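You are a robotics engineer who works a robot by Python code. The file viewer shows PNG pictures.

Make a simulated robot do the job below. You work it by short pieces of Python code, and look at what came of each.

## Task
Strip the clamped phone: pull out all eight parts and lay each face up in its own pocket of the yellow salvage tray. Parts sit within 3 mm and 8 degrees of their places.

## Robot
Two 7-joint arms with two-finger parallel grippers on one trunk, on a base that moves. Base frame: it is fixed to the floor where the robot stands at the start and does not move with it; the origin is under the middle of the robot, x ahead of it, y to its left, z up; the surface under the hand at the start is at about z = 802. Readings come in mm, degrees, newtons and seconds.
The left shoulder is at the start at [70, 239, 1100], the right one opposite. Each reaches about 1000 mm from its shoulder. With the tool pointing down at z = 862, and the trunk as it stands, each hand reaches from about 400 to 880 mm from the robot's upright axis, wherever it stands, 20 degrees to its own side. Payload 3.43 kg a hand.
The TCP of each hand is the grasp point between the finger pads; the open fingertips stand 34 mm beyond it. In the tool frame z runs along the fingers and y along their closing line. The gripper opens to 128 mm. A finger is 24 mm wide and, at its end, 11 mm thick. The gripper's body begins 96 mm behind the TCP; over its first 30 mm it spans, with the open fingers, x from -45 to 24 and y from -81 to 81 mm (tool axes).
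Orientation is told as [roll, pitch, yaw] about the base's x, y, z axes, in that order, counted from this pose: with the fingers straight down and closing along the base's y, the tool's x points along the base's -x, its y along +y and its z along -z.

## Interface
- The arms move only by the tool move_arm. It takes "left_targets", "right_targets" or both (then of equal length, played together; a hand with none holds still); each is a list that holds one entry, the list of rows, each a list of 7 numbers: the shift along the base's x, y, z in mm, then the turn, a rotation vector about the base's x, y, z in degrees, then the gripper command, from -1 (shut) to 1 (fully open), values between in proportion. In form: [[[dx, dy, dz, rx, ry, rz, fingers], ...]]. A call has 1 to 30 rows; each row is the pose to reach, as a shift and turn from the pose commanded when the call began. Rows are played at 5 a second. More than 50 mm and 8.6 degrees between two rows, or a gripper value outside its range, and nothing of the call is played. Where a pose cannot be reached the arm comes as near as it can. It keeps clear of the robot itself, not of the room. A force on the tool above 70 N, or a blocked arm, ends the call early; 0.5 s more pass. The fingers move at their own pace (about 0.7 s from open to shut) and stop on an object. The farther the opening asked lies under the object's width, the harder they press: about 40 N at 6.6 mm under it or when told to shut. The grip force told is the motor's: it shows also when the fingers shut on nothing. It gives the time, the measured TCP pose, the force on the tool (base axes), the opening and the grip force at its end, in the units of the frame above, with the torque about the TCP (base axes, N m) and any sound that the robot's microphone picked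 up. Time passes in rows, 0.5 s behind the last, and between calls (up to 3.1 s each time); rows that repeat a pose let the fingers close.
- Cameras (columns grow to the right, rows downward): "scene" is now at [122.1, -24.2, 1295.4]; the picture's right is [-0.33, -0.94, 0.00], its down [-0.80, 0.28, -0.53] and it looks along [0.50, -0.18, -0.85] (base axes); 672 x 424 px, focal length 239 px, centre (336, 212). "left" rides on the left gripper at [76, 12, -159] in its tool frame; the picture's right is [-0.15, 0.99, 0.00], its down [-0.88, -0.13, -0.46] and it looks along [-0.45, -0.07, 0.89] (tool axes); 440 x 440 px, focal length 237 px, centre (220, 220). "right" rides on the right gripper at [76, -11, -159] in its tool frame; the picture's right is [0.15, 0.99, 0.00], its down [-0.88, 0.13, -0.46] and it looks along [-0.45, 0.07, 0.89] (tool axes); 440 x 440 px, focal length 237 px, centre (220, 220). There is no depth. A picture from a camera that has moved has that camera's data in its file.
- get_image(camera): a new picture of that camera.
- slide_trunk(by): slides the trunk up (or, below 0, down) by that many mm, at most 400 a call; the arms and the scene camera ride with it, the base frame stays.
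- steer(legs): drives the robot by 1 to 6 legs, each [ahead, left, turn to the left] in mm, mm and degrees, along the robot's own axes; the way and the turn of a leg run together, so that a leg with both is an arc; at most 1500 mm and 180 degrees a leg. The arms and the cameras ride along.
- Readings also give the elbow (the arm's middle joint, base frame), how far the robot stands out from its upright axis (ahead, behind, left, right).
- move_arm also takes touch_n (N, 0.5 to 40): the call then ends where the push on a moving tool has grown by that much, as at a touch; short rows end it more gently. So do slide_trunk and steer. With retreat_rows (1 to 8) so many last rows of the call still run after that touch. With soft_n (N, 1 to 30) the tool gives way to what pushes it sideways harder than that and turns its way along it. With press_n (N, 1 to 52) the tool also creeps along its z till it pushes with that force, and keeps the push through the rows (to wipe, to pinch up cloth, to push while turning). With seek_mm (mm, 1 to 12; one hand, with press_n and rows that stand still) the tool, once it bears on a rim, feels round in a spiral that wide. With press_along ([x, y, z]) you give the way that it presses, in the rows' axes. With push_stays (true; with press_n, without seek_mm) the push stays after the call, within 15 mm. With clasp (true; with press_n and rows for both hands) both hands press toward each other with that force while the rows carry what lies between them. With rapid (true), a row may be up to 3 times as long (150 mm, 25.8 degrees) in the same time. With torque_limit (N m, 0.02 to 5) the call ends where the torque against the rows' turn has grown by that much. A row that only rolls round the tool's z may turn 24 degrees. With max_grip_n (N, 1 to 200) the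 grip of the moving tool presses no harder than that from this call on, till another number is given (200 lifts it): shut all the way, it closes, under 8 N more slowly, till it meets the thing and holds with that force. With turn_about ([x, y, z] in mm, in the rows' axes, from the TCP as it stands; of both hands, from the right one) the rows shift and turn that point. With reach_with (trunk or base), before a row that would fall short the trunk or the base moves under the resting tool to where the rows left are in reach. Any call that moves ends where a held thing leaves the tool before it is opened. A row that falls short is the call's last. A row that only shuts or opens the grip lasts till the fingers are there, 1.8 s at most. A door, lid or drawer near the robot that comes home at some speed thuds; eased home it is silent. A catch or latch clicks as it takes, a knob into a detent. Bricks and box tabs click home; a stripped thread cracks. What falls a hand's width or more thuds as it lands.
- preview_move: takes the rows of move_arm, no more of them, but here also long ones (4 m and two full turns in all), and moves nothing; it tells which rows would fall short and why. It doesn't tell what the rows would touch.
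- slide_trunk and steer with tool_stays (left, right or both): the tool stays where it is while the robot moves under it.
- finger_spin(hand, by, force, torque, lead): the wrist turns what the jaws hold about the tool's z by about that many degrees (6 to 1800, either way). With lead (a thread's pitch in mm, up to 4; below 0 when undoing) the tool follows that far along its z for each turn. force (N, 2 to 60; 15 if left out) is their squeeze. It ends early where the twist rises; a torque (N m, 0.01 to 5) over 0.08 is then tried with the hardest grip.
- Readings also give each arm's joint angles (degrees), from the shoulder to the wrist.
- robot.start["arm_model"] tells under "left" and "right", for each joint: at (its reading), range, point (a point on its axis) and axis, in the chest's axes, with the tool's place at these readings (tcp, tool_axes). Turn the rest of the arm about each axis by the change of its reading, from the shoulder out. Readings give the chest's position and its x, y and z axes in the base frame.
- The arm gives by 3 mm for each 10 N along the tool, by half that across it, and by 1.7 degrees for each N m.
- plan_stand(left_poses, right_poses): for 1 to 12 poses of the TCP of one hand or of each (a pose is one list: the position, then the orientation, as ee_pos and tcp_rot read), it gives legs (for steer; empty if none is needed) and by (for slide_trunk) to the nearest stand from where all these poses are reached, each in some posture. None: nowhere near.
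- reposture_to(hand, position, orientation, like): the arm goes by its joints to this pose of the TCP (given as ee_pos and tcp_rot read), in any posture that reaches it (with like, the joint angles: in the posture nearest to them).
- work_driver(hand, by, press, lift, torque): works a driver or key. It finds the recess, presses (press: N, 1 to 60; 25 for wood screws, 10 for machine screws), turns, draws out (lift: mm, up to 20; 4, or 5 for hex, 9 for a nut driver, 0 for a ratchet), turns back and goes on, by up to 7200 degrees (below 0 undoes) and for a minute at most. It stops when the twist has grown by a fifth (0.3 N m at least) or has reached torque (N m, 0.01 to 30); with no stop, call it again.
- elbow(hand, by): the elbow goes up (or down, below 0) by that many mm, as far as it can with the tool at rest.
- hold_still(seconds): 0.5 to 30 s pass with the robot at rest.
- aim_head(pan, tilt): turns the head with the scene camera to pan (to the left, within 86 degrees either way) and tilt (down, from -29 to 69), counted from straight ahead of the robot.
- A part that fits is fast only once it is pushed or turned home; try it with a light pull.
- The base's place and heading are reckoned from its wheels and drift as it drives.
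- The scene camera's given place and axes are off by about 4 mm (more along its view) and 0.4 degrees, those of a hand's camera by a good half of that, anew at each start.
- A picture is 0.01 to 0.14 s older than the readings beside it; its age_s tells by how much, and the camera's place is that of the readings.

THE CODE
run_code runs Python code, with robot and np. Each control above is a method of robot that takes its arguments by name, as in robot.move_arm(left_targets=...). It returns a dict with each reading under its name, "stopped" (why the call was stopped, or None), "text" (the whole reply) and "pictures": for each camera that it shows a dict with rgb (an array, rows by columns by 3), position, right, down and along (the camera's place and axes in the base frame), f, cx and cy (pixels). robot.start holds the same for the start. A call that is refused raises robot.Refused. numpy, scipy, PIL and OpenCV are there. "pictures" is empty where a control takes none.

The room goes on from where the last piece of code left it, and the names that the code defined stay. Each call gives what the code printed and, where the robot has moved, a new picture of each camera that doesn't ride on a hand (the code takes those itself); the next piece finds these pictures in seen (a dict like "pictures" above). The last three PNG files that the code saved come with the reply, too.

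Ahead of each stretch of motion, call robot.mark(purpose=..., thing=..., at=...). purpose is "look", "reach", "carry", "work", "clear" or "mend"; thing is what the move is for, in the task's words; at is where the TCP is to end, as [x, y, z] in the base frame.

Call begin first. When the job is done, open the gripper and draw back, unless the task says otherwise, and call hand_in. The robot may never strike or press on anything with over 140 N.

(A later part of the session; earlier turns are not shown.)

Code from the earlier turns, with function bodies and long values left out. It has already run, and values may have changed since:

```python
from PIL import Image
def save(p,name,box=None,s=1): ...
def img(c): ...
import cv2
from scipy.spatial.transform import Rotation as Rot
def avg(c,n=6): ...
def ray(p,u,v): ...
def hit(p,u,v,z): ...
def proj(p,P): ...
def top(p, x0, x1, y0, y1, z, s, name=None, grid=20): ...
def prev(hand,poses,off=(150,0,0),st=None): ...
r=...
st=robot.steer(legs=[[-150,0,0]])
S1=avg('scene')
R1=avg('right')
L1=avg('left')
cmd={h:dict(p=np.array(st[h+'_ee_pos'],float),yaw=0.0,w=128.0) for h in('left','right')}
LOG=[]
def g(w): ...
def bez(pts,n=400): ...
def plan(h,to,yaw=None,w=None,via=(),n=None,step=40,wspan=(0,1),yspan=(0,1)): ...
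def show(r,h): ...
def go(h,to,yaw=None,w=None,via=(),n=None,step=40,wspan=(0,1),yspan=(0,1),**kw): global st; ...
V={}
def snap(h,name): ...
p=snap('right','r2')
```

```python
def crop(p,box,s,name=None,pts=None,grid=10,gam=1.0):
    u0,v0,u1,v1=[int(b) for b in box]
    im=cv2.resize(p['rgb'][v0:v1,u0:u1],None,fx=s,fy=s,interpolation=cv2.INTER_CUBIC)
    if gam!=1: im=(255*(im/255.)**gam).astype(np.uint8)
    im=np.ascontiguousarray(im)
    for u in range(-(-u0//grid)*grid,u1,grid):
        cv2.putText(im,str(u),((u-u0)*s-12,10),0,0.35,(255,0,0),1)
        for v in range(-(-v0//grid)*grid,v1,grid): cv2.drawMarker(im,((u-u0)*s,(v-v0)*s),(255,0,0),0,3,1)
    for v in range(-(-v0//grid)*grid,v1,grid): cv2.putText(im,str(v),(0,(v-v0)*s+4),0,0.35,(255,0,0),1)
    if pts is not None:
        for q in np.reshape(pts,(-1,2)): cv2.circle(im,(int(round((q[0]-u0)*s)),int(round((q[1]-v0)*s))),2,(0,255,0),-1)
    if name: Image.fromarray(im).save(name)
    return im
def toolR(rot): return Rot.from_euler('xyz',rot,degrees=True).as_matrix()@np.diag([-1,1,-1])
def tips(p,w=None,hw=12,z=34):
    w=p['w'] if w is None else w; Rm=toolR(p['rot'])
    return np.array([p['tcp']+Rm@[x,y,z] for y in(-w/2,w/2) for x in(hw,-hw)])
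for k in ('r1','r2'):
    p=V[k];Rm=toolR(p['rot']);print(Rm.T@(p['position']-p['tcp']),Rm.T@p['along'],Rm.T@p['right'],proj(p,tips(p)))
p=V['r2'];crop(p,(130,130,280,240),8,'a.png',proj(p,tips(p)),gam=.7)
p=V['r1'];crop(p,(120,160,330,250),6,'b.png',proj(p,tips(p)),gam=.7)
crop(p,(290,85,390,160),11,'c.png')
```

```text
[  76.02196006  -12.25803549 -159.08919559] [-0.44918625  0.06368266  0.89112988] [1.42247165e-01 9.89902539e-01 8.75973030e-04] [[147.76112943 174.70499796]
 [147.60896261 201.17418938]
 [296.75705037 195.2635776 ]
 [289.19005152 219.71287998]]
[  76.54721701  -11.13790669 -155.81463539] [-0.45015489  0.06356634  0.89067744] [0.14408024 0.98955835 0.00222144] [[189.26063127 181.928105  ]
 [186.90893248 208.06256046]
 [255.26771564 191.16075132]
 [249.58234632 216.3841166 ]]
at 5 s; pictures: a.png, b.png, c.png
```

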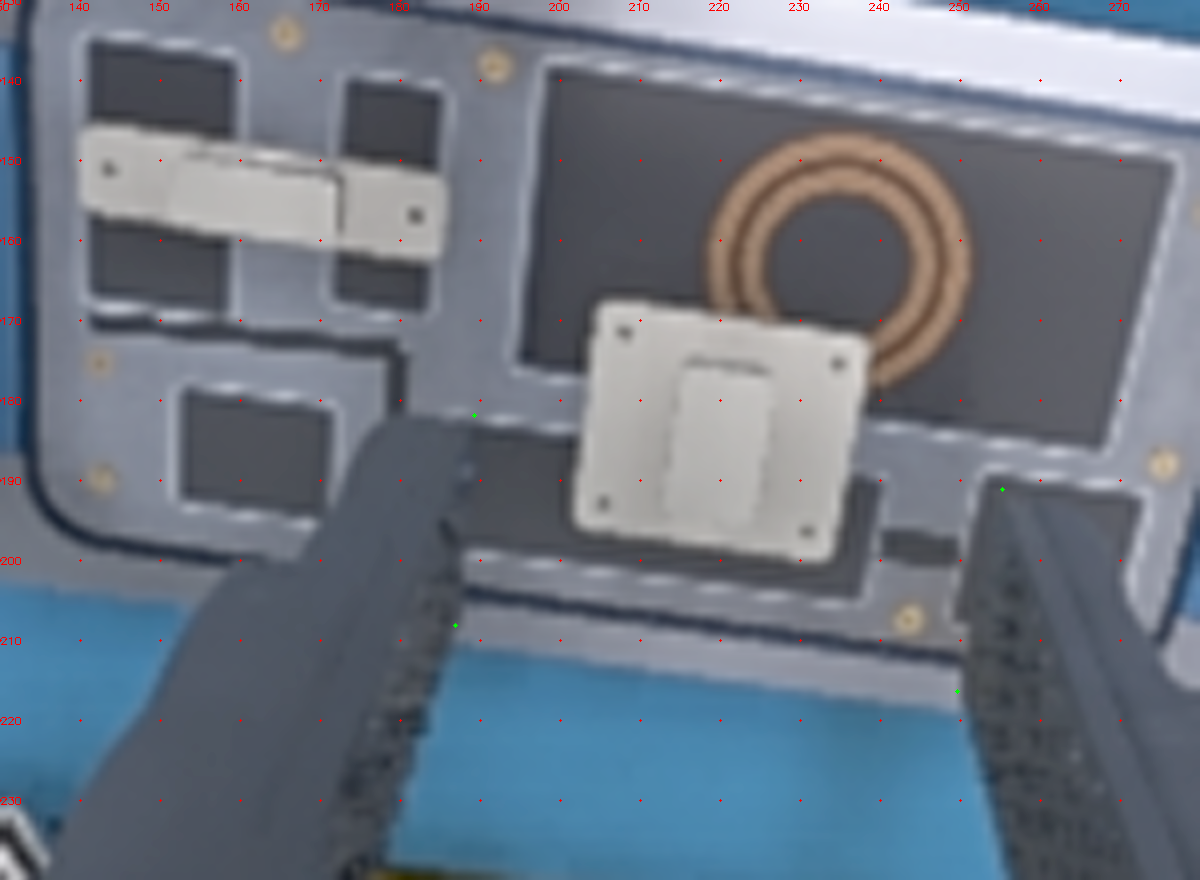

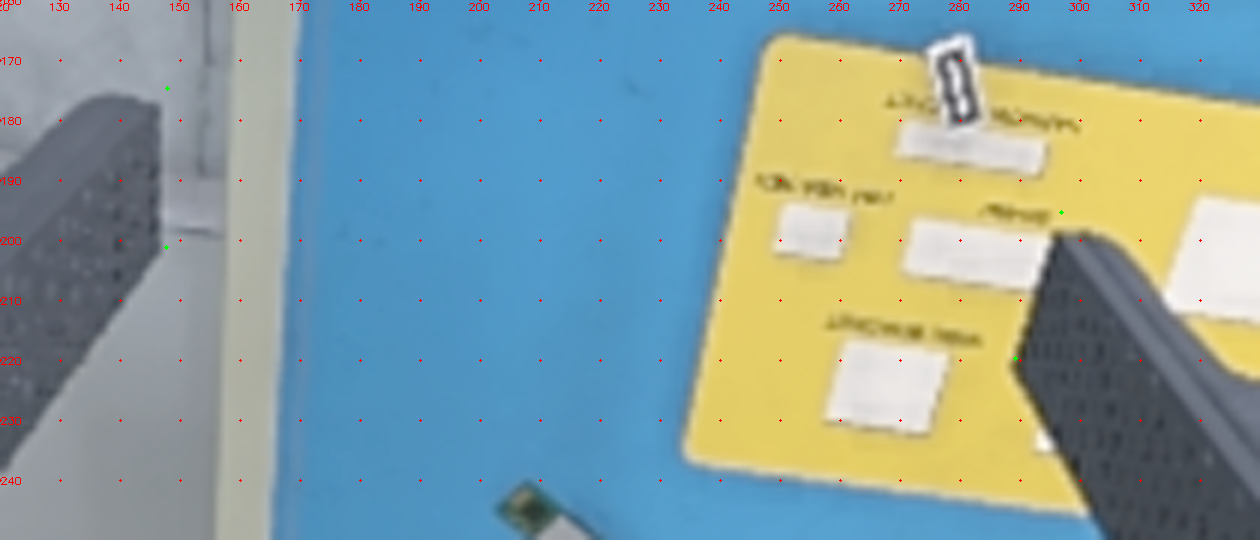

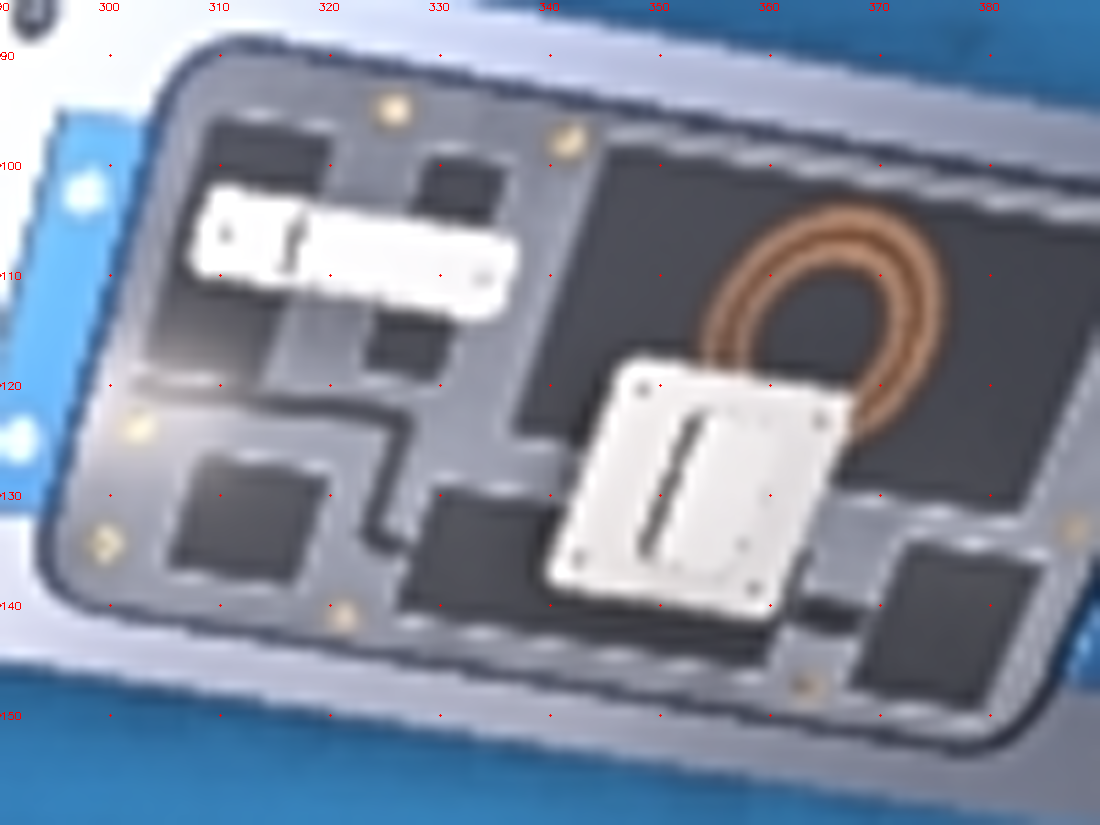

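```python
from scipy.optimize import least_squares
def camR(p): 
    M=np.stack([p['right'],p['down'],p['along']],1); U,_,Vt=np.linalg.svd(M); return U@Vt
NOM={}
for h,ks,t in(('right',['r1','r2'],[76.2,-11.3,-158.7]),('left',['l1'],[76,12,-159])):
    NOM[h]=(Rot.from_matrix([toolR(V[k]['rot']).T@camR(V[k]) for k in ks]).mean().as_matrix(),np.array(t,float))
    print(NOM[h][0].T.round(3))
OBS={'r1':dict(g1=(325.9,95.0),g2=(341.7,97.8),g3=(302.8,123.9),g4=(299.6,134.4),g6=(363.5,147.2),g7=(387.7,133),w1=(348.4,120.3),w2=(364.6,123.2),w3=(342.5,135.7),w4=(358.5,138.5),n1=(310.5,106.3),n2=(333.9,110.3)),
'r2':dict(g1=(165.9,134.3),g2=(191.9,138.2),g3=(142.5,175.3),g4=(142.9,190),g6=(243.5,207.4),g7=(275.5,188),w1=(208.1,171.4),w2=(234.8,175.4),w3=(205.4,192.9),w4=(231,196.4),n1=(143.6,151.1),n2=(182,156.9))}
FT={'right':[(127.9,-1,1,146.7,177.3),(127.9,-1,-1,146.8,201.5),(127.9,1,1,295.7,198.8),(127.9,1,-1,288.8,221),(55.9,-1,1,189,183.3),(55.9,1,1,255.3,192.3)]}
def pj(Rc,tc,P,f=237.4):
    D=(np.asarray(P)-tc)@Rc; return 220+f*D[...,:2]/D[...,2:]
def he(h,x): return NOM[h][0]@Rot.from_rotvec(np.radians(x[3:6])).as_matrix(),NOM[h][1]+x[:3]
def fres(x,h='right'):
    Rc,tc=he(h,x); o=[(pj(Rc,tc,[sx*x[6],sy*(w/2+x[7]),34])-[u,v])/.4 for w,sy,sx,u,v in FT[h]]
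    return np.r_[np.ravel(o),x[:3]/2,x[3:6]/.25,x[7]/.5]
s=least_squares(fres,[0,0,0,0,0,0,12,0]);print(s.x.round(2),s.fun.round(1))
HE={'right':s.x}
def cam(p,pos=None,rot=None):
    h=p['h'];Rc,tc=he(h,HE[h]); Rm=toolR(p['rot'])
    if rot is None: Rm=Rot.from_matrix([Rm,camR(p)@NOM[h][0].T]).mean().as_matrix()
    else: Rm=toolR(rot)
    if pos is None: pos=(p['tcp']+p['position']-Rm@NOM[h][1]+p['cmd'])/3
    M=Rm@Rc;q=dict(p);q.update(position=pos+Rm@tc,right=M[:,0],down=M[:,1],along=M[:,2],T=pos,Rm=Rm);return q
def tri(l):
    A=np.zeros((3,3));b=np.zeros(3)
    for p,uv in l:
        d=ray(p,*uv);M=np.eye(3)-np.outer(d,d);A+=M;b+=M@p['position']
    X=np.linalg.solve(A,b);return X,[np.round(proj(p,X)-uv,1) for p,uv in l]
for k in OBS['r1']: 
    X,e=tri([(cam(V[v]),OBS[v][k]) for v in OBS]);print(k,X.round(1),e)
print(cam(V['r2'])['T'])
```

```text
[[ 0.143  0.99   0.002]
 [-0.882  0.128 -0.454]
 [-0.45   0.064  0.891]]
[[-0.146  0.989 -0.   ]
 [-0.881 -0.13  -0.455]
 [-0.45  -0.066  0.89 ]]
[ 1.42 -0.   -0.33  0.08 -0.06 -0.19 11.1   0.41] [-0.2 -0.  -0.9  0.2  0.1 -1.  -0.2 -0.4  1.3  0.2 -0.2  0.9  0.7 -0.
 -0.2  0.3 -0.2 -0.8  0.8]
g1 [ 271.4 -177.6  818.5] [array([0. , 0.3]), array([-0.1, -0.4])]
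g2 [ 271.3 -152.9  818.6] [array([0. , 0.2]), array([-0.1, -0.3])]
g3 [ 315.  -199.4  818.3] [array([0. , 0.1]), array([-0.1, -0.2])]
g4 [ 331.1 -199.3  817.4] [array([0.1, 0.2]), array([-0.1, -0.3])]
g6 [334.4 -90.8 818.9] [array([0.1, 0.1]), array([-0.1, -0.2])]
g7 [307.8 -62.2 819.1] [array([0., 0.]), array([-0. , -0.1])]
w1 [ 299.4 -133.6  823.9] [array([0. , 0.1]), array([-0.1, -0.2])]
w2 [ 299.7 -106.8  823.1] [array([0. , 0.1]), array([-0.1, -0.2])]
w3 [ 322.4 -133.6  823.2] [array([0.1, 0.2]), array([-0.1, -0.2])]
w4 [ 322.5 -106.7  822.8] [array([0. , 0.1]), array([-0. , -0.1])]
n1 [ 289.4 -197.   822.9] [array([0. , 0.1]), array([-0.1, -0.2])]
n2 [ 289.4 -160.3  823. ] [array([0. , 0.1]), array([-0.1, -0.2])]
[ 312.50107463 -118.75076623  895.44505648]
at 5 s; pictures: none, as the robot has not moved
```

```python
def touch(h,dz,rate=1.0,tn=2.0,**kw):
    global st
    c=cmd[h];n=int(np.ceil(dz/rate))
    rows=[[0,0,-dz*(i+1)/n,0,0,0,g(c['w'])] for i in range(n)]
    st=robot.move_arm(**{h+'_targets':[rows]},touch_n=tn,**kw)
    if st['stopped']:
        p=img(h);Rm=toolR(st[h+'_tcp_rot'])
        z=(st[h+'_ee_pos'][2]+(p['position']-Rm@NOM[h][1])[2])/2
        c['p']=np.array([c['p'][0],c['p'][1],z])
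    else: c['p']=c['p']-[0,0,dz]
    LOG.append((h,dict(c),{k:v for k,v in st.items() if k!='pictures'}));show(st,h);return st
def ftips(q,w=None,z=34):
    x=HE[q['h']];w=q['w'] if w is None else w
    return np.array([q['T']+q['Rm']@[a*x[6],b*(w/2+x[7]),z] for b in(-1,1) for a in(1,-1)])
go('right',[311.2,-119.8,863],0,22)
touch('right',9)
p=cam(snap('right','r3'));print(p['T'])
crop(p,(130,130,290,250),7,'a.png',proj(p,ftips(p)),gam=.7)
top(p,255,360,-270,-30,823,5,'b.png',10)
```

```text
t 6.3 stop None | ee_pos=[309.8, -121.0, 864.2] tcp_rot=[-0.1, 0.0, 0.0] ft_force=[-0.2, -1.5, -0.7] wrist_torque=[0.0, -0.03, -0.02] gripper_width=22.0 gripper_force=0.0 cmd [ 311.2 -119.8  863. ] 0
    ["right joints allow a turn about the tool's z of: [260.0, -80.0]"]
t 8.5 stop stopped in row 9 (right hand): the force on the tool changed by as much as was asked; the commanded pose now lies on the row's line, as far along as the tool got | ee_pos=[310.3, -119.4, 858.4] tcp_rot=[-0.1, 0.0, 0.1] ft_force=[0.7, -0.1, 0.4] wrist_torque=[0.0, 0.02, 0.01] gripper_width=22.0 gripper_force=0.0 cmd [ 311.2 -119.8  858.3] 0
    ["right joints allow a turn about the tool's z of: [260.0, -80.0]", "stopped in row 9 (right hand): the force on the tool changed by as much as was asked; the commanded pose now lies on the row's line, as far along as the tool got"]
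[ 310.65249084 -119.77684112  858.36890746]
at 8 s; pictures: scene, a.png, b.png
```

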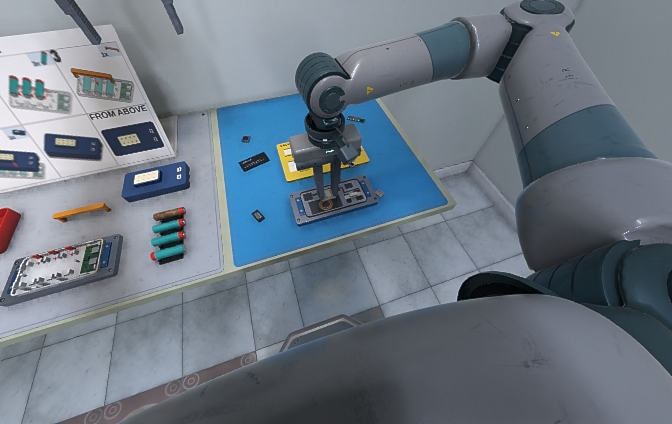

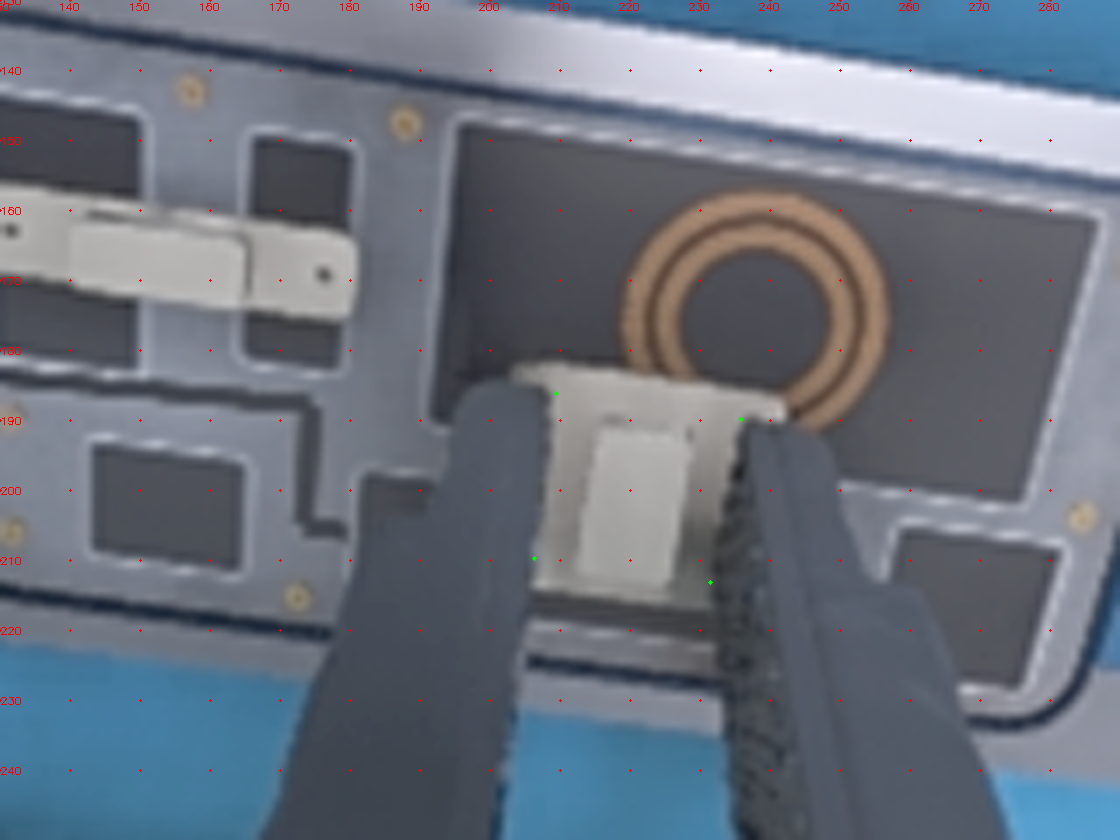

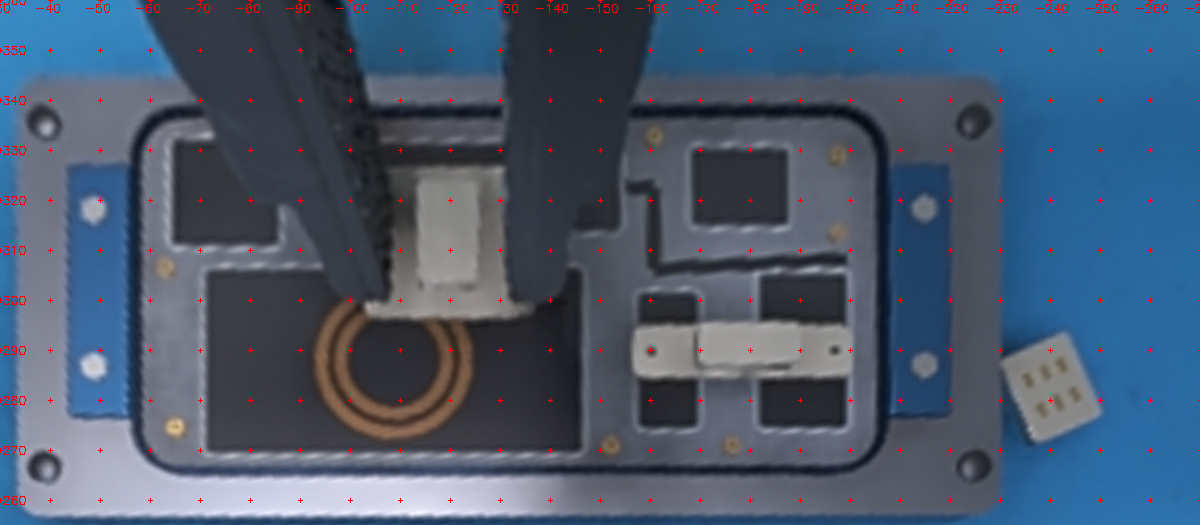

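```python
def grip(h,w=0,f=None):
    global st
    kw={} if f is None else dict(max_grip_n=f)
    st=robot.move_arm(**{h+'_targets':[[[0,0,0,0,0,0,g(w)]]]},**kw);cmd[h]['w']=w;show(st,h)
grip('right',0,35)
p=cam(snap('right','r4'))
crop(p,(180,160,260,240),10,'a.png',proj(p,ftips(p)),gam=.7)
if st['right_gripper_width']>7:
    robot.mark(purpose='work',thing='wide bracket',at=[311,-120,873])
    go('right',cmd['right']['p']+[0,0,15],n=6)
    p=cam(snap('right','r5'))
    crop(p,(180,160,260,240),10,'b.png',proj(p,ftips(p)),gam=.7)
```

```text
t 9.2 stop None | ee_pos=[310.6, -119.4, 858.5] tcp_rot=[-0.1, 0.2, 0.0] ft_force=[0.0, 0.0, -0.3] wrist_torque=[0.01, 0.0, 0.07] gripper_width=10.9 gripper_force=34.5 cmd [ 311.2 -119.8  858.3] 0
    ["right joints allow a turn about the tool's z of: [260.0, -80.0]"]
t 10.8 stop None | ee_pos=[310.7, -120.1, 872.8] tcp_rot=[-0.1, 0.1, 0.0] ft_force=[-0.6, 0.2, -0.2] wrist_torque=[0.01, 0.01, -0.02] gripper_width=10.9 gripper_force=33.4 cmd [ 311.2 -119.8  873.3] 0
    ["right joints allow a turn about the tool's z of: [260.0, -80.0]", 'heard: pop']
at 11 s; pictures: scene, a.png, b.png
```

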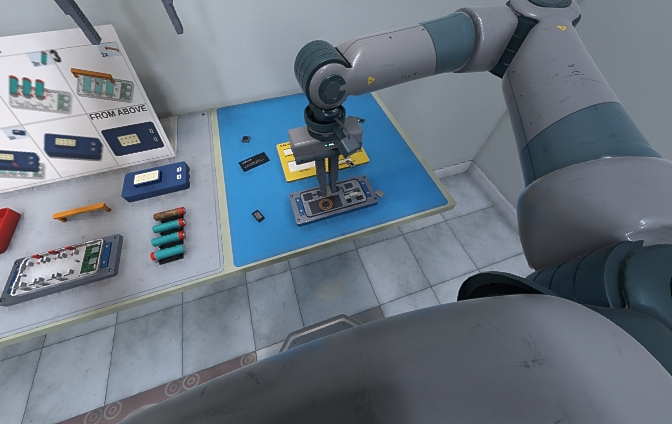

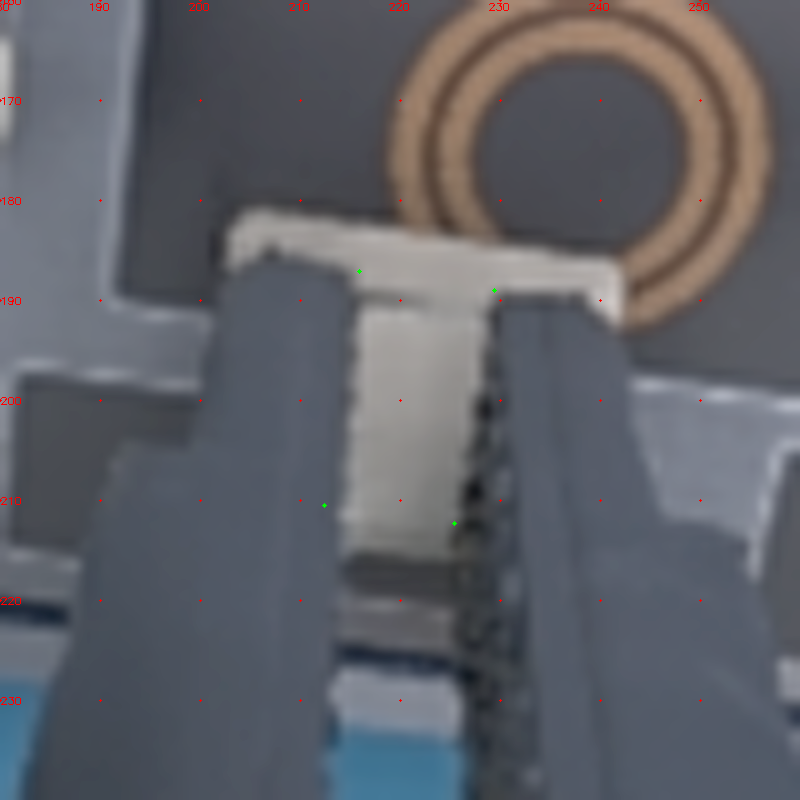

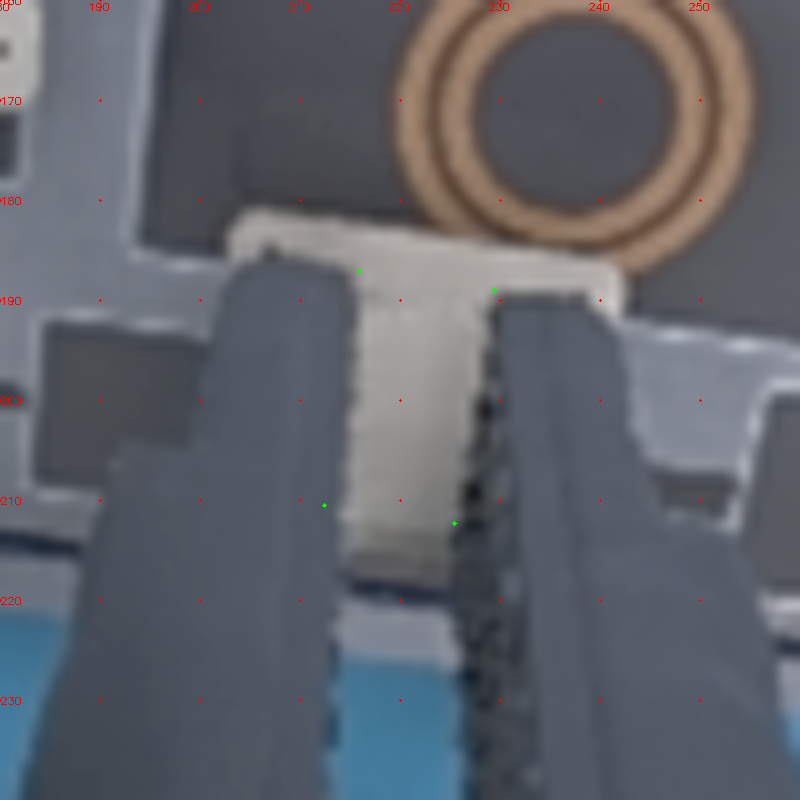

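```python
robot.mark(purpose='carry',thing='wide bracket',at=[504,-208,841])
go('right',[504,-208,872],via=[[340,-133,890],[480,-197,890]])
p=cam(snap('right','r6'));print(p['T'])
crop(p,(130,60,400,260),4,'a.png',proj(p,ftips(p)),grid=20)
top(p,380,550,-280,-25,807,4.6,'b.png',10)
```

```text
t 13.0 stop None | ee_pos=[503.6, -208.7, 872.7] tcp_rot=[-0.1, 0.2, 0.0] ft_force=[-0.1, -0.8, 0.6] wrist_torque=[0.04, 0.02, 0.03] gripper_width=10.9 gripper_force=34.2 cmd [ 504. -208.  872.] 0
    ["right joints allow a turn about the tool's z of: [300.0, -40.0]"]
[ 503.49687471 -208.47344709  872.37232175]
at 13 s; pictures: scene, a.png, b.png
```

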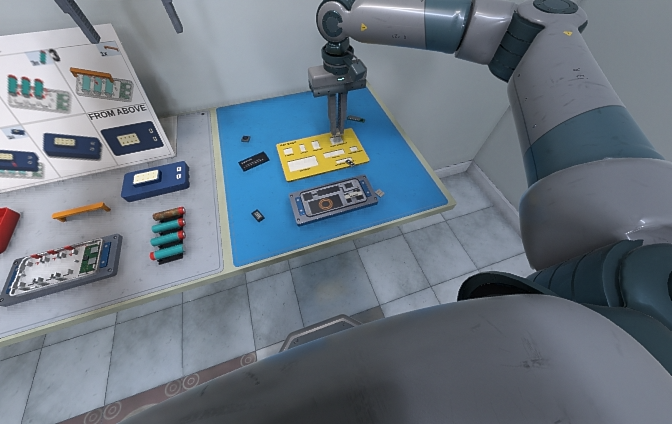

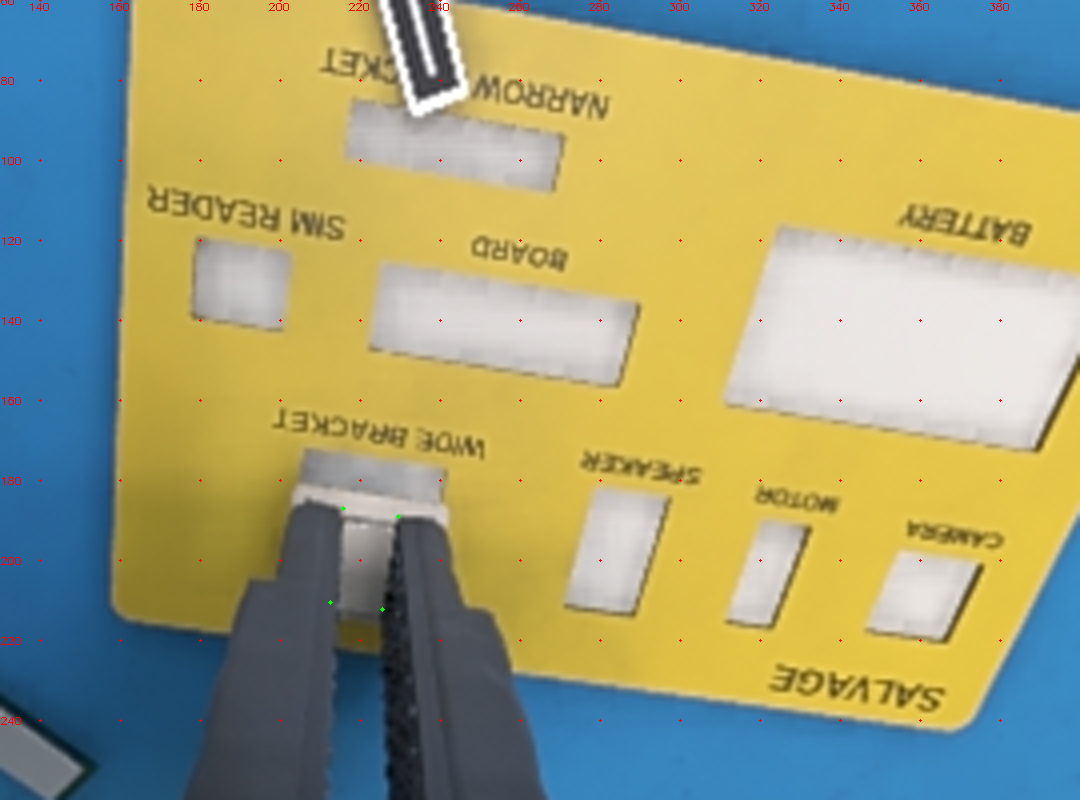

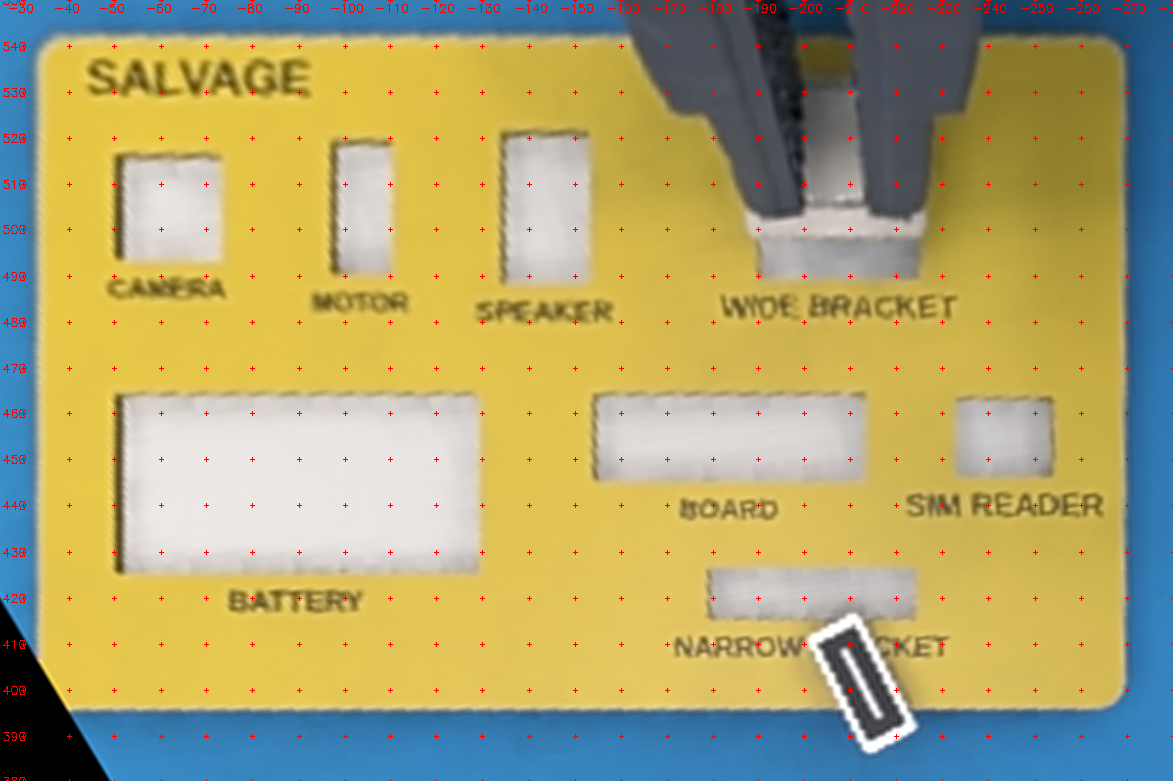

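```python
from scipy.ndimage import map_coordinates
PK=dict(camera=[504.8,-61.6,23.4,23.4],motor=[504.8,-103.8,29.4,13.4],speaker=[504.8,-143.5,33.4,19.4],wide=[504.8,-207.6,31.4,35.4],battery=[444.9,-89.8,39.4,79.4],board=[454.8,-183.5,19.4,59.4],sim=[454.8,-243.4,17.4,21.4],narrow=[420.9,-201.4,11.4,45.4],tray=[469,-151.3,146.4,236.6])
TR=dict(z=807.,d=2.4,yaw=0.)
def samp(p,P):
    uv=proj(p,P)-.5
    return np.stack([map_coordinates(p['rgb'][...,c].astype(float),[uv[...,1],uv[...,0]],order=1,cval=0) for c in range(3)],-1)
def Rz(a): return Rot.from_euler('z',a,degrees=True).as_matrix()
C0=np.array([469,-151.3,0])
def t2w(P,yaw): return (np.asarray(P)-C0)@Rz(yaw).T+C0
def isy(c): return c[0]>100 and c[0]-c[2]>55 and c[1]-c[2]>40
def edges(p,skip=(),rng=3.5):
    out=[];cp=p['position']
    for k,(cx,cy,lx,ly) in PK.items():
        if k in skip: continue
        for ax in(0,1):
            for sg in(-1,1):
                L=(lx,ly)[1-ax];m=9 if k=='tray' else 2.8
                for t in np.linspace(-L/2+m,L/2-m,max(3,int(L/(8 if k=='tray' else 3)))):
                    P=np.array([cx,cy,TR['z']]);P[ax]+=sg*(lx,ly)[ax]/2;P[1-ax]+=t
                    n=np.zeros(3);n[ax]=sg
                    low=k!='tray' and (P-cp)@n>0
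                    if low:P[2]-=TR['d']
                    r_=rng*max(1,np.linalg.norm(P-cp)/280)
                    s=np.linspace(-r_,r_,41);Q=t2w(P+s[:,None]*n,TR['yaw']);uv=proj(p,Q)
                    if uv.min()<2 or uv.max()>438: continue
                    c=samp(p,Q);a=c[:6].mean(0);b=c[-6:].mean(0)
                    if k=='tray':
                        if not(isy(a) and b[2]-b[0]>50):continue
                        f=c[:,0];lev=(a[0]+b[0])/2
                    else:
                        if not(isy(b) and a.min()>125 and np.ptp(a)<28):continue
                        f=c[:,2];lev=(a[2]+b[2])/2
                    i=np.where((f[:-1]>=lev)&(f[1:]<lev))[0]
                    if len(i)!=1:continue
                    i=i[0];fr=(f[i]-lev)/(f[i]-f[i+1])
                    out.append((list(PK).index(k),ax,sg,low,*(uv[i]*(1-fr)+uv[i+1]*fr)))
    return np.array(out,float)
ED={}
for k in('r1','r2','r3','r5','r6'): ED[k]=edges(cam(V[k]));print(k,len(ED[k]))
PK0=np.array(list(PK.values()))
def eres(E,M,pos,pk,z,d,yaw):
    D=np.c_[(E[:,4:6]-220)/237.4,np.ones(len(E))]@M.T
    zz=z-d*E[:,3];X=pos+D*((zz-pos[2])/D[:,2])[:,None];dist=np.linalg.norm(X-pos,axis=1);X=t2w(X,-yaw)
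    i=E[:,0].astype(int);ax=E[:,1].astype(int);j=np.arange(len(E))
    return (X[j,ax]-(pk[i,ax]+E[:,2]*pk[i,2+ax]/2))/(dist/237.4)
POSE={}
def BA(verbose=True):
    ks=sorted(set(ED)|set(OBS));base={k:cam(V[k]) for k in ks};hs=list(HE)
    names=[n for n in sorted({n for k in OBS for n in OBS[k]}) if sum(n in OBS[k] for k in OBS)>1]
    P0=[tri([(base[k],OBS[k][n]) for k in OBS if n in OBS[k]])[0] for n in names]
    x0=np.r_[np.ravel([HE[h] for h in hs]),np.ravel(list(PK.values())),TR['z'],TR['d'],TR['yaw'],np.zeros(6*len(ks)),np.ravel(P0)]
    o=8*len(hs)
    def un(x): return {h:x[8*i:8*i+8] for i,h in enumerate(hs)},x[o:o+36].reshape(9,4),x[o+36:o+39],x[o+39:o+39+6*len(ks)].reshape(-1,6),x[o+39+6*len(ks):].reshape(-1,3)
    def f(x):
        H,pk,tr,ps,P=un(x);r=[fres(H[h],h) for h in hs]+[(pk-PK0).ravel()/1.5,[(tr[1]-2.4)/.3],(ps[:,:3]/.5).ravel(),(ps[:,3:]/.08).ravel()]
        for k,q in zip(ks,ps):
            h=V[k]['h'];Rc,tc=he(h,H[h]);Rm=Rot.from_rotvec(np.radians(q[3:])).as_matrix()@base[k]['Rm'];pos=base[k]['T']+q[:3]+Rm@tc;M=Rm@Rc
            if k in ED and len(ED[k]): r.append(eres(ED[k],M,pos,pk,*tr)/.4)
            for n,uv in OBS.get(k,{}).items():
                if n in names: r.append((pj(M,pos,P[names.index(n)])-uv)/.3)
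        return np.concatenate(r)
    s=least_squares(f,x0,loss='soft_l1',f_scale=1.5,max_nfev=25);H,pk,tr,ps,P=un(s.x)
    HE.update(H);TR.update(z=tr[0],d=tr[1],yaw=tr[2])
    for k,v in zip(PK,pk):PK[k]=list(v)
    for k,q in zip(ks,ps):POSE[k]=(base[k]['T']+q[:3],Rot.from_rotvec(np.radians(q[3:])).as_matrix()@base[k]['Rm'])
    global PT;PT=dict(zip(names,P))
    if verbose:
        print('rms',np.sqrt(np.mean(s.fun**2)).round(2),{h:HE[h].round(2) for h in HE},tr.round(2));print(pk.round(2))
        for k in ks:print(k,POSE[k][0].round(2),'-cmd',(POSE[k][0]-V[k]['cmd']).round(2))
        print({n:v.round(1).tolist() for n,v in PT.items()})
def camb(k):
    p=V[k];T,Rm=POSE[k];Rc,tc=he(p['h'],HE[p['h']]);M=Rm@Rc;q=dict(p);q.update(position=T+Rm@tc,right=M[:,0],down=M[:,1],along=M[:,2],T=T,Rm=Rm);return q
OBS['r3']=dict(g1=(157.3,143.0),g2=(187.9,147.4),g7=(284.7,203.9),n1=(131.6,162.9),n2=(176.3,169.1),g4=(131.7,205.9))
BA()
def toolview(p,z,name=None,half=30,s=14,halfx=None):
    # top view in the hand's own yaw frame, origin under the TCP, plane z mm beyond the TCP
    Rc,tc=he(p['h'],HE[p['h']]);Rm=np.diag([-1.,1,-1]);M=Rm@Rc;q=dict(p);q.update(position=Rm@tc,right=M[:,0],down=M[:,1],along=M[:,2])
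    hx=halfx or half
    if name: top(q,-hx,hx,-half,half,-z,s,name,5)
    return q
toolview(V['r5'],34.3,'a.png');toolview(V['r6'],34.3,'b.png')
```

```text
r1 275
r2 60
r3 2
r5 23
r6 368
rms 0.44 {'right': array([ 1.43,  0.3 ,  0.03,  0.05, -0.14, -0.22, 11.08,  0.31])} [8.0599e+02 2.2700e+00 5.0000e-02]
[[ 504.68  -61.72   23.19   23.06]
 [ 504.78 -103.85   28.84   13.05]
 [ 504.69 -143.8    33.13   19.21]
 [ 504.62 -207.78   31.5    35.62]
 [ 444.76  -89.81   39.29   79.17]
 [ 454.66 -183.81   19.23   59.29]
 [ 454.61 -243.51   17.25   21.18]
 [ 420.89 -201.69   11.14   45.1 ]
 [ 468.96 -151.46  147.17  237.34]]
r1 [ 378.77 -320.47 1059.72] -cmd [ 0.67 -0.37  0.12]
r2 [ 312.43 -118.48  895.59] -cmd [-0.57 -0.48  0.59]
r3 [ 310.67 -119.65  857.97] -cmd [-0.53  0.15 -0.37]
r5 [ 310.53 -120.08  873.34] -cmd [-0.67 -0.28 -0.  ]
r6 [ 503.1  -208.66  872.46] -cmd [-0.9  -0.66  0.46]
{'g1': [272.1, -177.6, 817.0], 'g2': [272.0, -152.8, 816.6], 'g3': [315.9, -199.6, 816.8], 'g4': [332.0, -199.5, 816.2], 'g6': [335.6, -90.2, 816.5], 'g7': [308.9, -61.0, 816.0], 'n1': [290.1, -197.1, 821.5], 'n2': [290.0, -160.3, 821.2], 'w1': [300.3, -133.3, 821.9], 'w2': [300.6, -106.3, 820.8], 'w3': [323.4, -133.3, 821.3], 'w4': [323.5, -106.2, 820.5]}
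at 13 s; pictures: a.png, b.png
```

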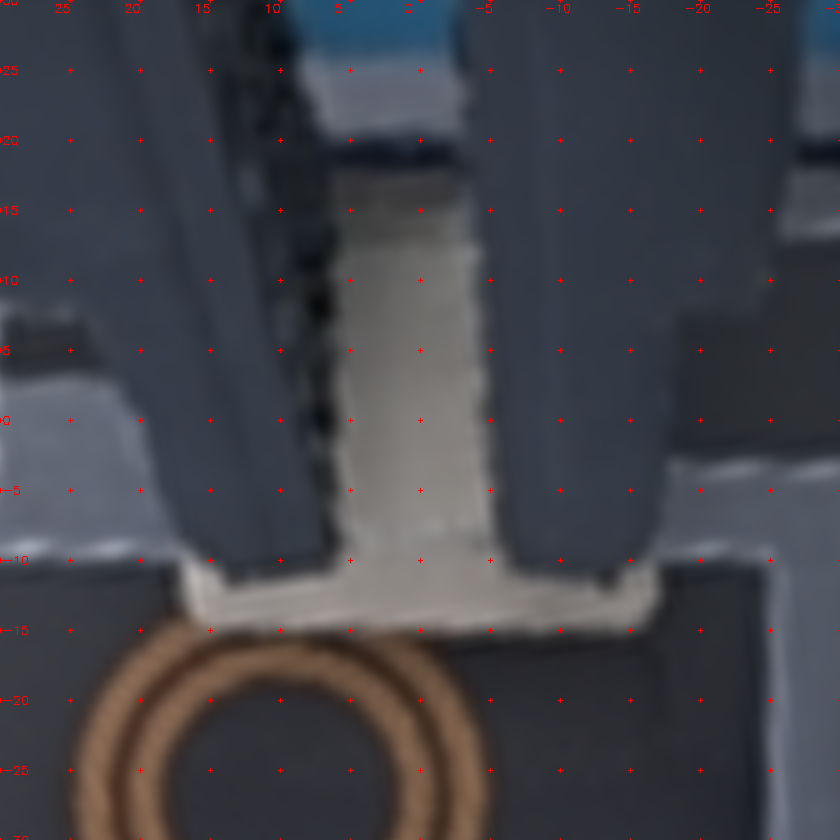

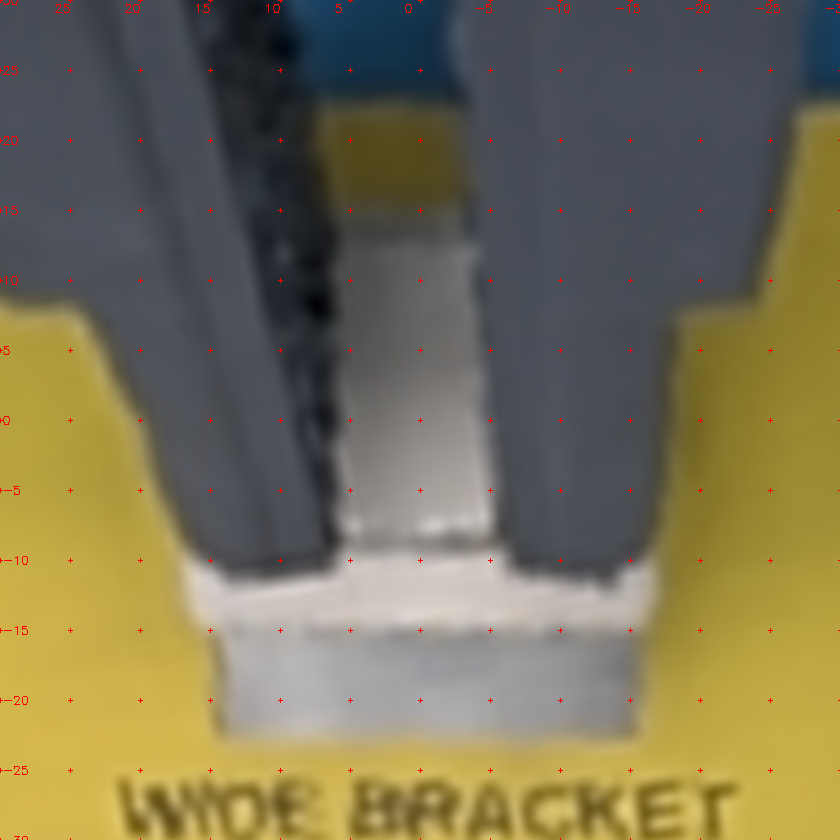

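```python
def loc(k,skip=()):
    b=cam(V[k]);h=b['h'];Rc,tc=he(h,HE[h]);pk=np.array(list(PK.values()));q=b
    for it in range(2):
        E=edges(q,skip)
        def f(x):
            Rm=Rot.from_rotvec(np.radians(x[3:])).as_matrix()@b['Rm']
            return np.r_[eres(E,Rm@Rc,b['T']+x[:3]+Rm@tc,pk,TR['z'],TR['d'],TR['yaw'])/.4,x[:3]/.7,x[3:]/.1]
        s=least_squares(f,np.zeros(6),loss='soft_l1',f_scale=1.5);x=s.x
        POSE[k]=(b['T']+x[:3],Rot.from_rotvec(np.radians(x[3:])).as_matrix()@b['Rm']);q=camb(k)
    ED[k]=E
    print(k,len(E),'rms',np.sqrt(np.mean(s.fun**2)).round(2),'T',q['T'].round(2),'-cmd',(q['T']-b['cmd']).round(2),'rot',Rot.from_matrix(q['Rm']@np.diag([-1,1,-1])).as_euler('xyz',degrees=True).round(2));return q
go('right',[504.7,-207.1,847])
snap('right','r7');p=loc('r7')
top(p,475,535,-238,-178,806,14,'a.png',5)
```

```text
t 13.9 stop None | ee_pos=[504.1, -208.1, 846.7] tcp_rot=[-0.1, 0.2, 0.0] ft_force=[0.3, -0.2, -0.8] wrist_torque=[0.01, 0.02, -0.01] gripper_width=10.9 gripper_force=34.1 cmd [ 504.7 -207.1  847. ] 0
    ["right joints allow a turn about the tool's z of: [290.0, -40.0]"]
r7 357 rms 1.06 T [ 503.6  -207.77  847.48] -cmd [-1.1  -0.67  0.48] rot [-0.03  0.08  0.09]
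at 14 s; pictures: scene, a.png
```

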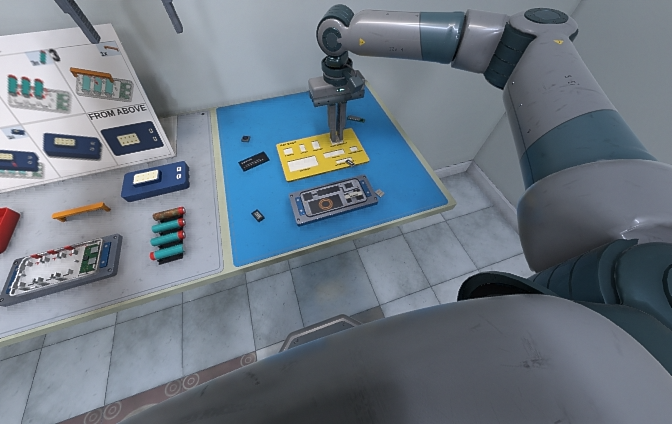

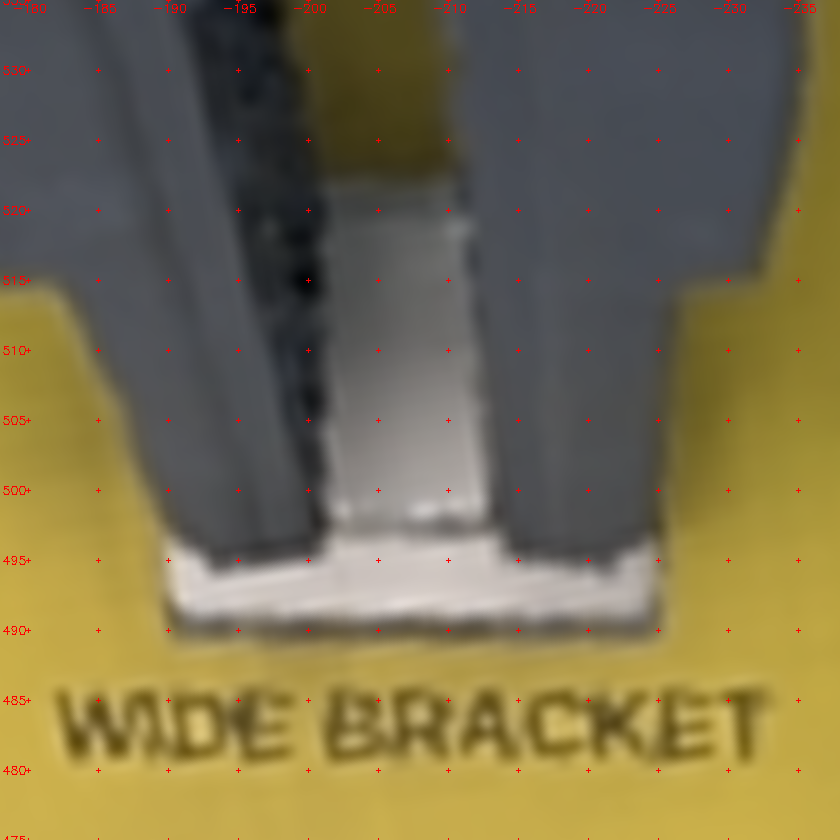

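```python
touch('right',11)
snap('right','r8');p=loc('r8',['wide'])
top(p,475,535,-238,-178,806,14,'a.png',5)
```

```text
t 16.1 stop stopped in row 9 (right hand): the force on the tool changed by as much as was asked; the commanded pose now lies on the row's line, as far along as the tool got | ee_pos=[504.8, -208.2, 841.7] tcp_rot=[-0.1, 0.2, 0.0] ft_force=[0.0, 0.5, 2.1] wrist_torque=[-0.05, -0.02, -0.01] gripper_width=10.9 gripper_force=33.9 cmd [ 504.7 -207.1  841.3] 0
    ["right joints allow a turn about the tool's z of: [290.0, -40.0]", "stopped in row 9 (right hand): the force on the tool changed by as much as was asked; the commanded pose now lies on the row's line, as far along as the tool got"]
r8 340 rms 0.44 T [ 503.84 -207.36  841.82] -cmd [-0.86 -0.26  0.51] rot [-0.06  0.12  0.11]
at 16 s; pictures: scene, a.png
```

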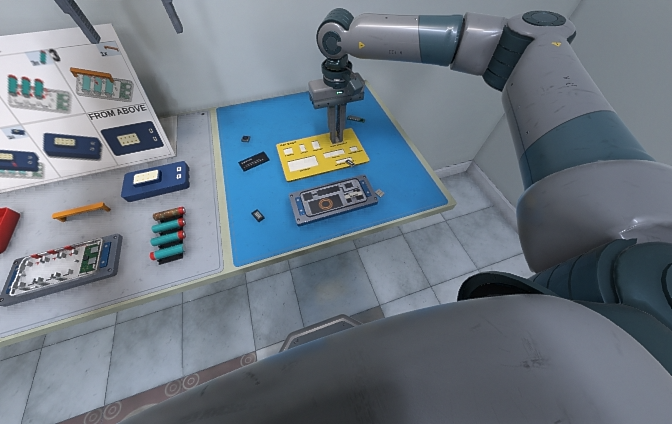

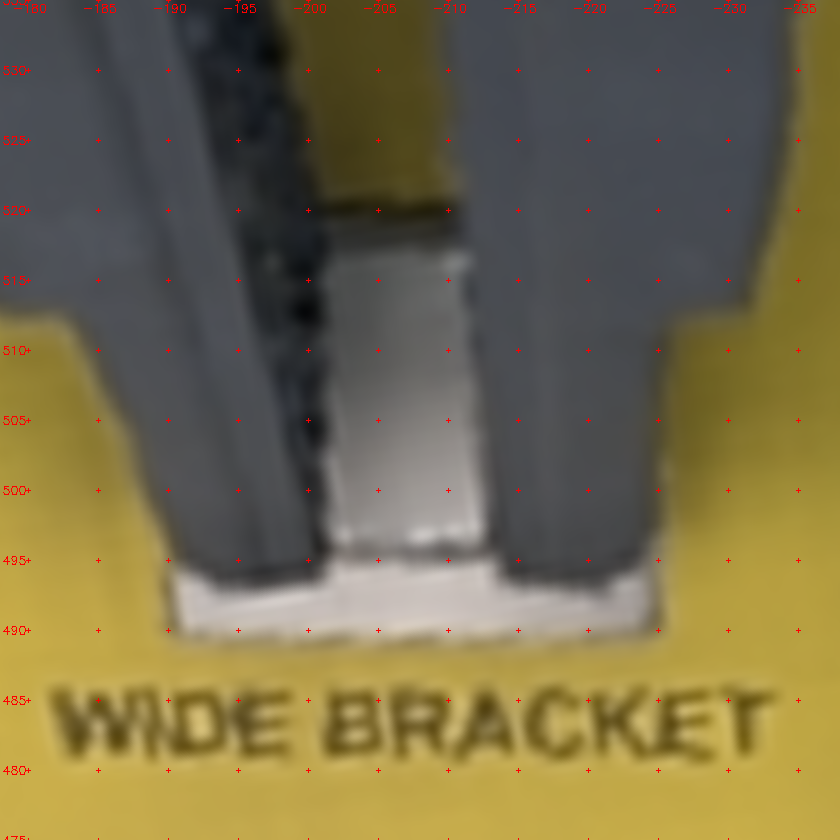

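```python
ED['r7']=edges(camb('r7'),['wide'])
BA()
def multi(qs,c,z,half,s,name):
    ims=[]
    for q in qs:
        top(q,c[0]-half,c[0]+half,c[1]-half,c[1]+half,z,s,'_t.jpg.bmp',5 if half<26 else 10);ims.append(np.array(Image.open('_t.jpg.bmp')))
    n=len(ims);k=n if n<=3 else (n+1)//2
    while len(ims)%k: ims.append(np.zeros_like(ims[0]))
    Image.fromarray(np.vstack([np.hstack(ims[i:i+k]) for i in range(0,len(ims),k)])).save(name)
multi([camb('r8'),camb('r6'),camb('r1'),camb('r2'),L1,S1],(402,-212),810,20,12,'a.png')
```

```text
rms 0.41 {'right': array([ 1.42,  0.28, -0.2 ,  0.08, -0.13, -0.24, 11.09,  0.36])} [8.0582e+02 2.2300e+00 5.0000e-02]
[[ 504.78  -61.62   23.05   23.03]
 [ 504.82 -103.71   28.89   13.07]
 [ 504.77 -143.74   33.06   19.16]
 [ 504.74 -207.77   31.48   35.64]
 [ 444.83  -89.65   39.13   79.17]
 [ 454.75 -183.8    19.15   59.22]
 [ 454.75 -243.54   17.08   21.12]
 [ 421.03 -201.79   10.85   45.  ]
 [ 468.99 -151.42  147.24  237.58]]
r1 [ 378.99 -320.54 1059.75] -cmd [ 0.89 -0.44  0.15]
r2 [ 312.45 -118.42  895.6 ] -cmd [-0.55 -0.42  0.6 ]
r3 [ 310.66 -119.59  857.93] -cmd [-0.54  0.21 -0.41]
r5 [ 310.62 -120.08  873.32] -cmd [-0.58 -0.28 -0.02]
r6 [ 503.31 -208.63  872.26] -cmd [-0.69 -0.63  0.26]
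r7 [ 503.86 -207.69  847.37] -cmd [-0.84 -0.59  0.37]
r8 [ 504.04 -207.33  841.58] -cmd [-0.66 -0.23  0.27]
{'g1': [272.0, -177.6, 817.0], 'g2': [271.9, -152.8, 816.6], 'g3': [315.9, -199.6, 816.8], 'g4': [332.0, -199.5, 816.2], 'g6': [335.6, -90.1, 816.4], 'g7': [308.8, -60.9, 815.9], 'n1': [290.1, -197.1, 821.5], 'n2': [290.0, -160.3, 821.2], 'w1': [300.2, -133.3, 821.8], 'w2': [300.5, -106.2, 820.7], 'w3': [323.4, -133.3, 821.2], 'w4': [323.5, -106.1, 820.4]}
at 16 s; pictures: a.png
```

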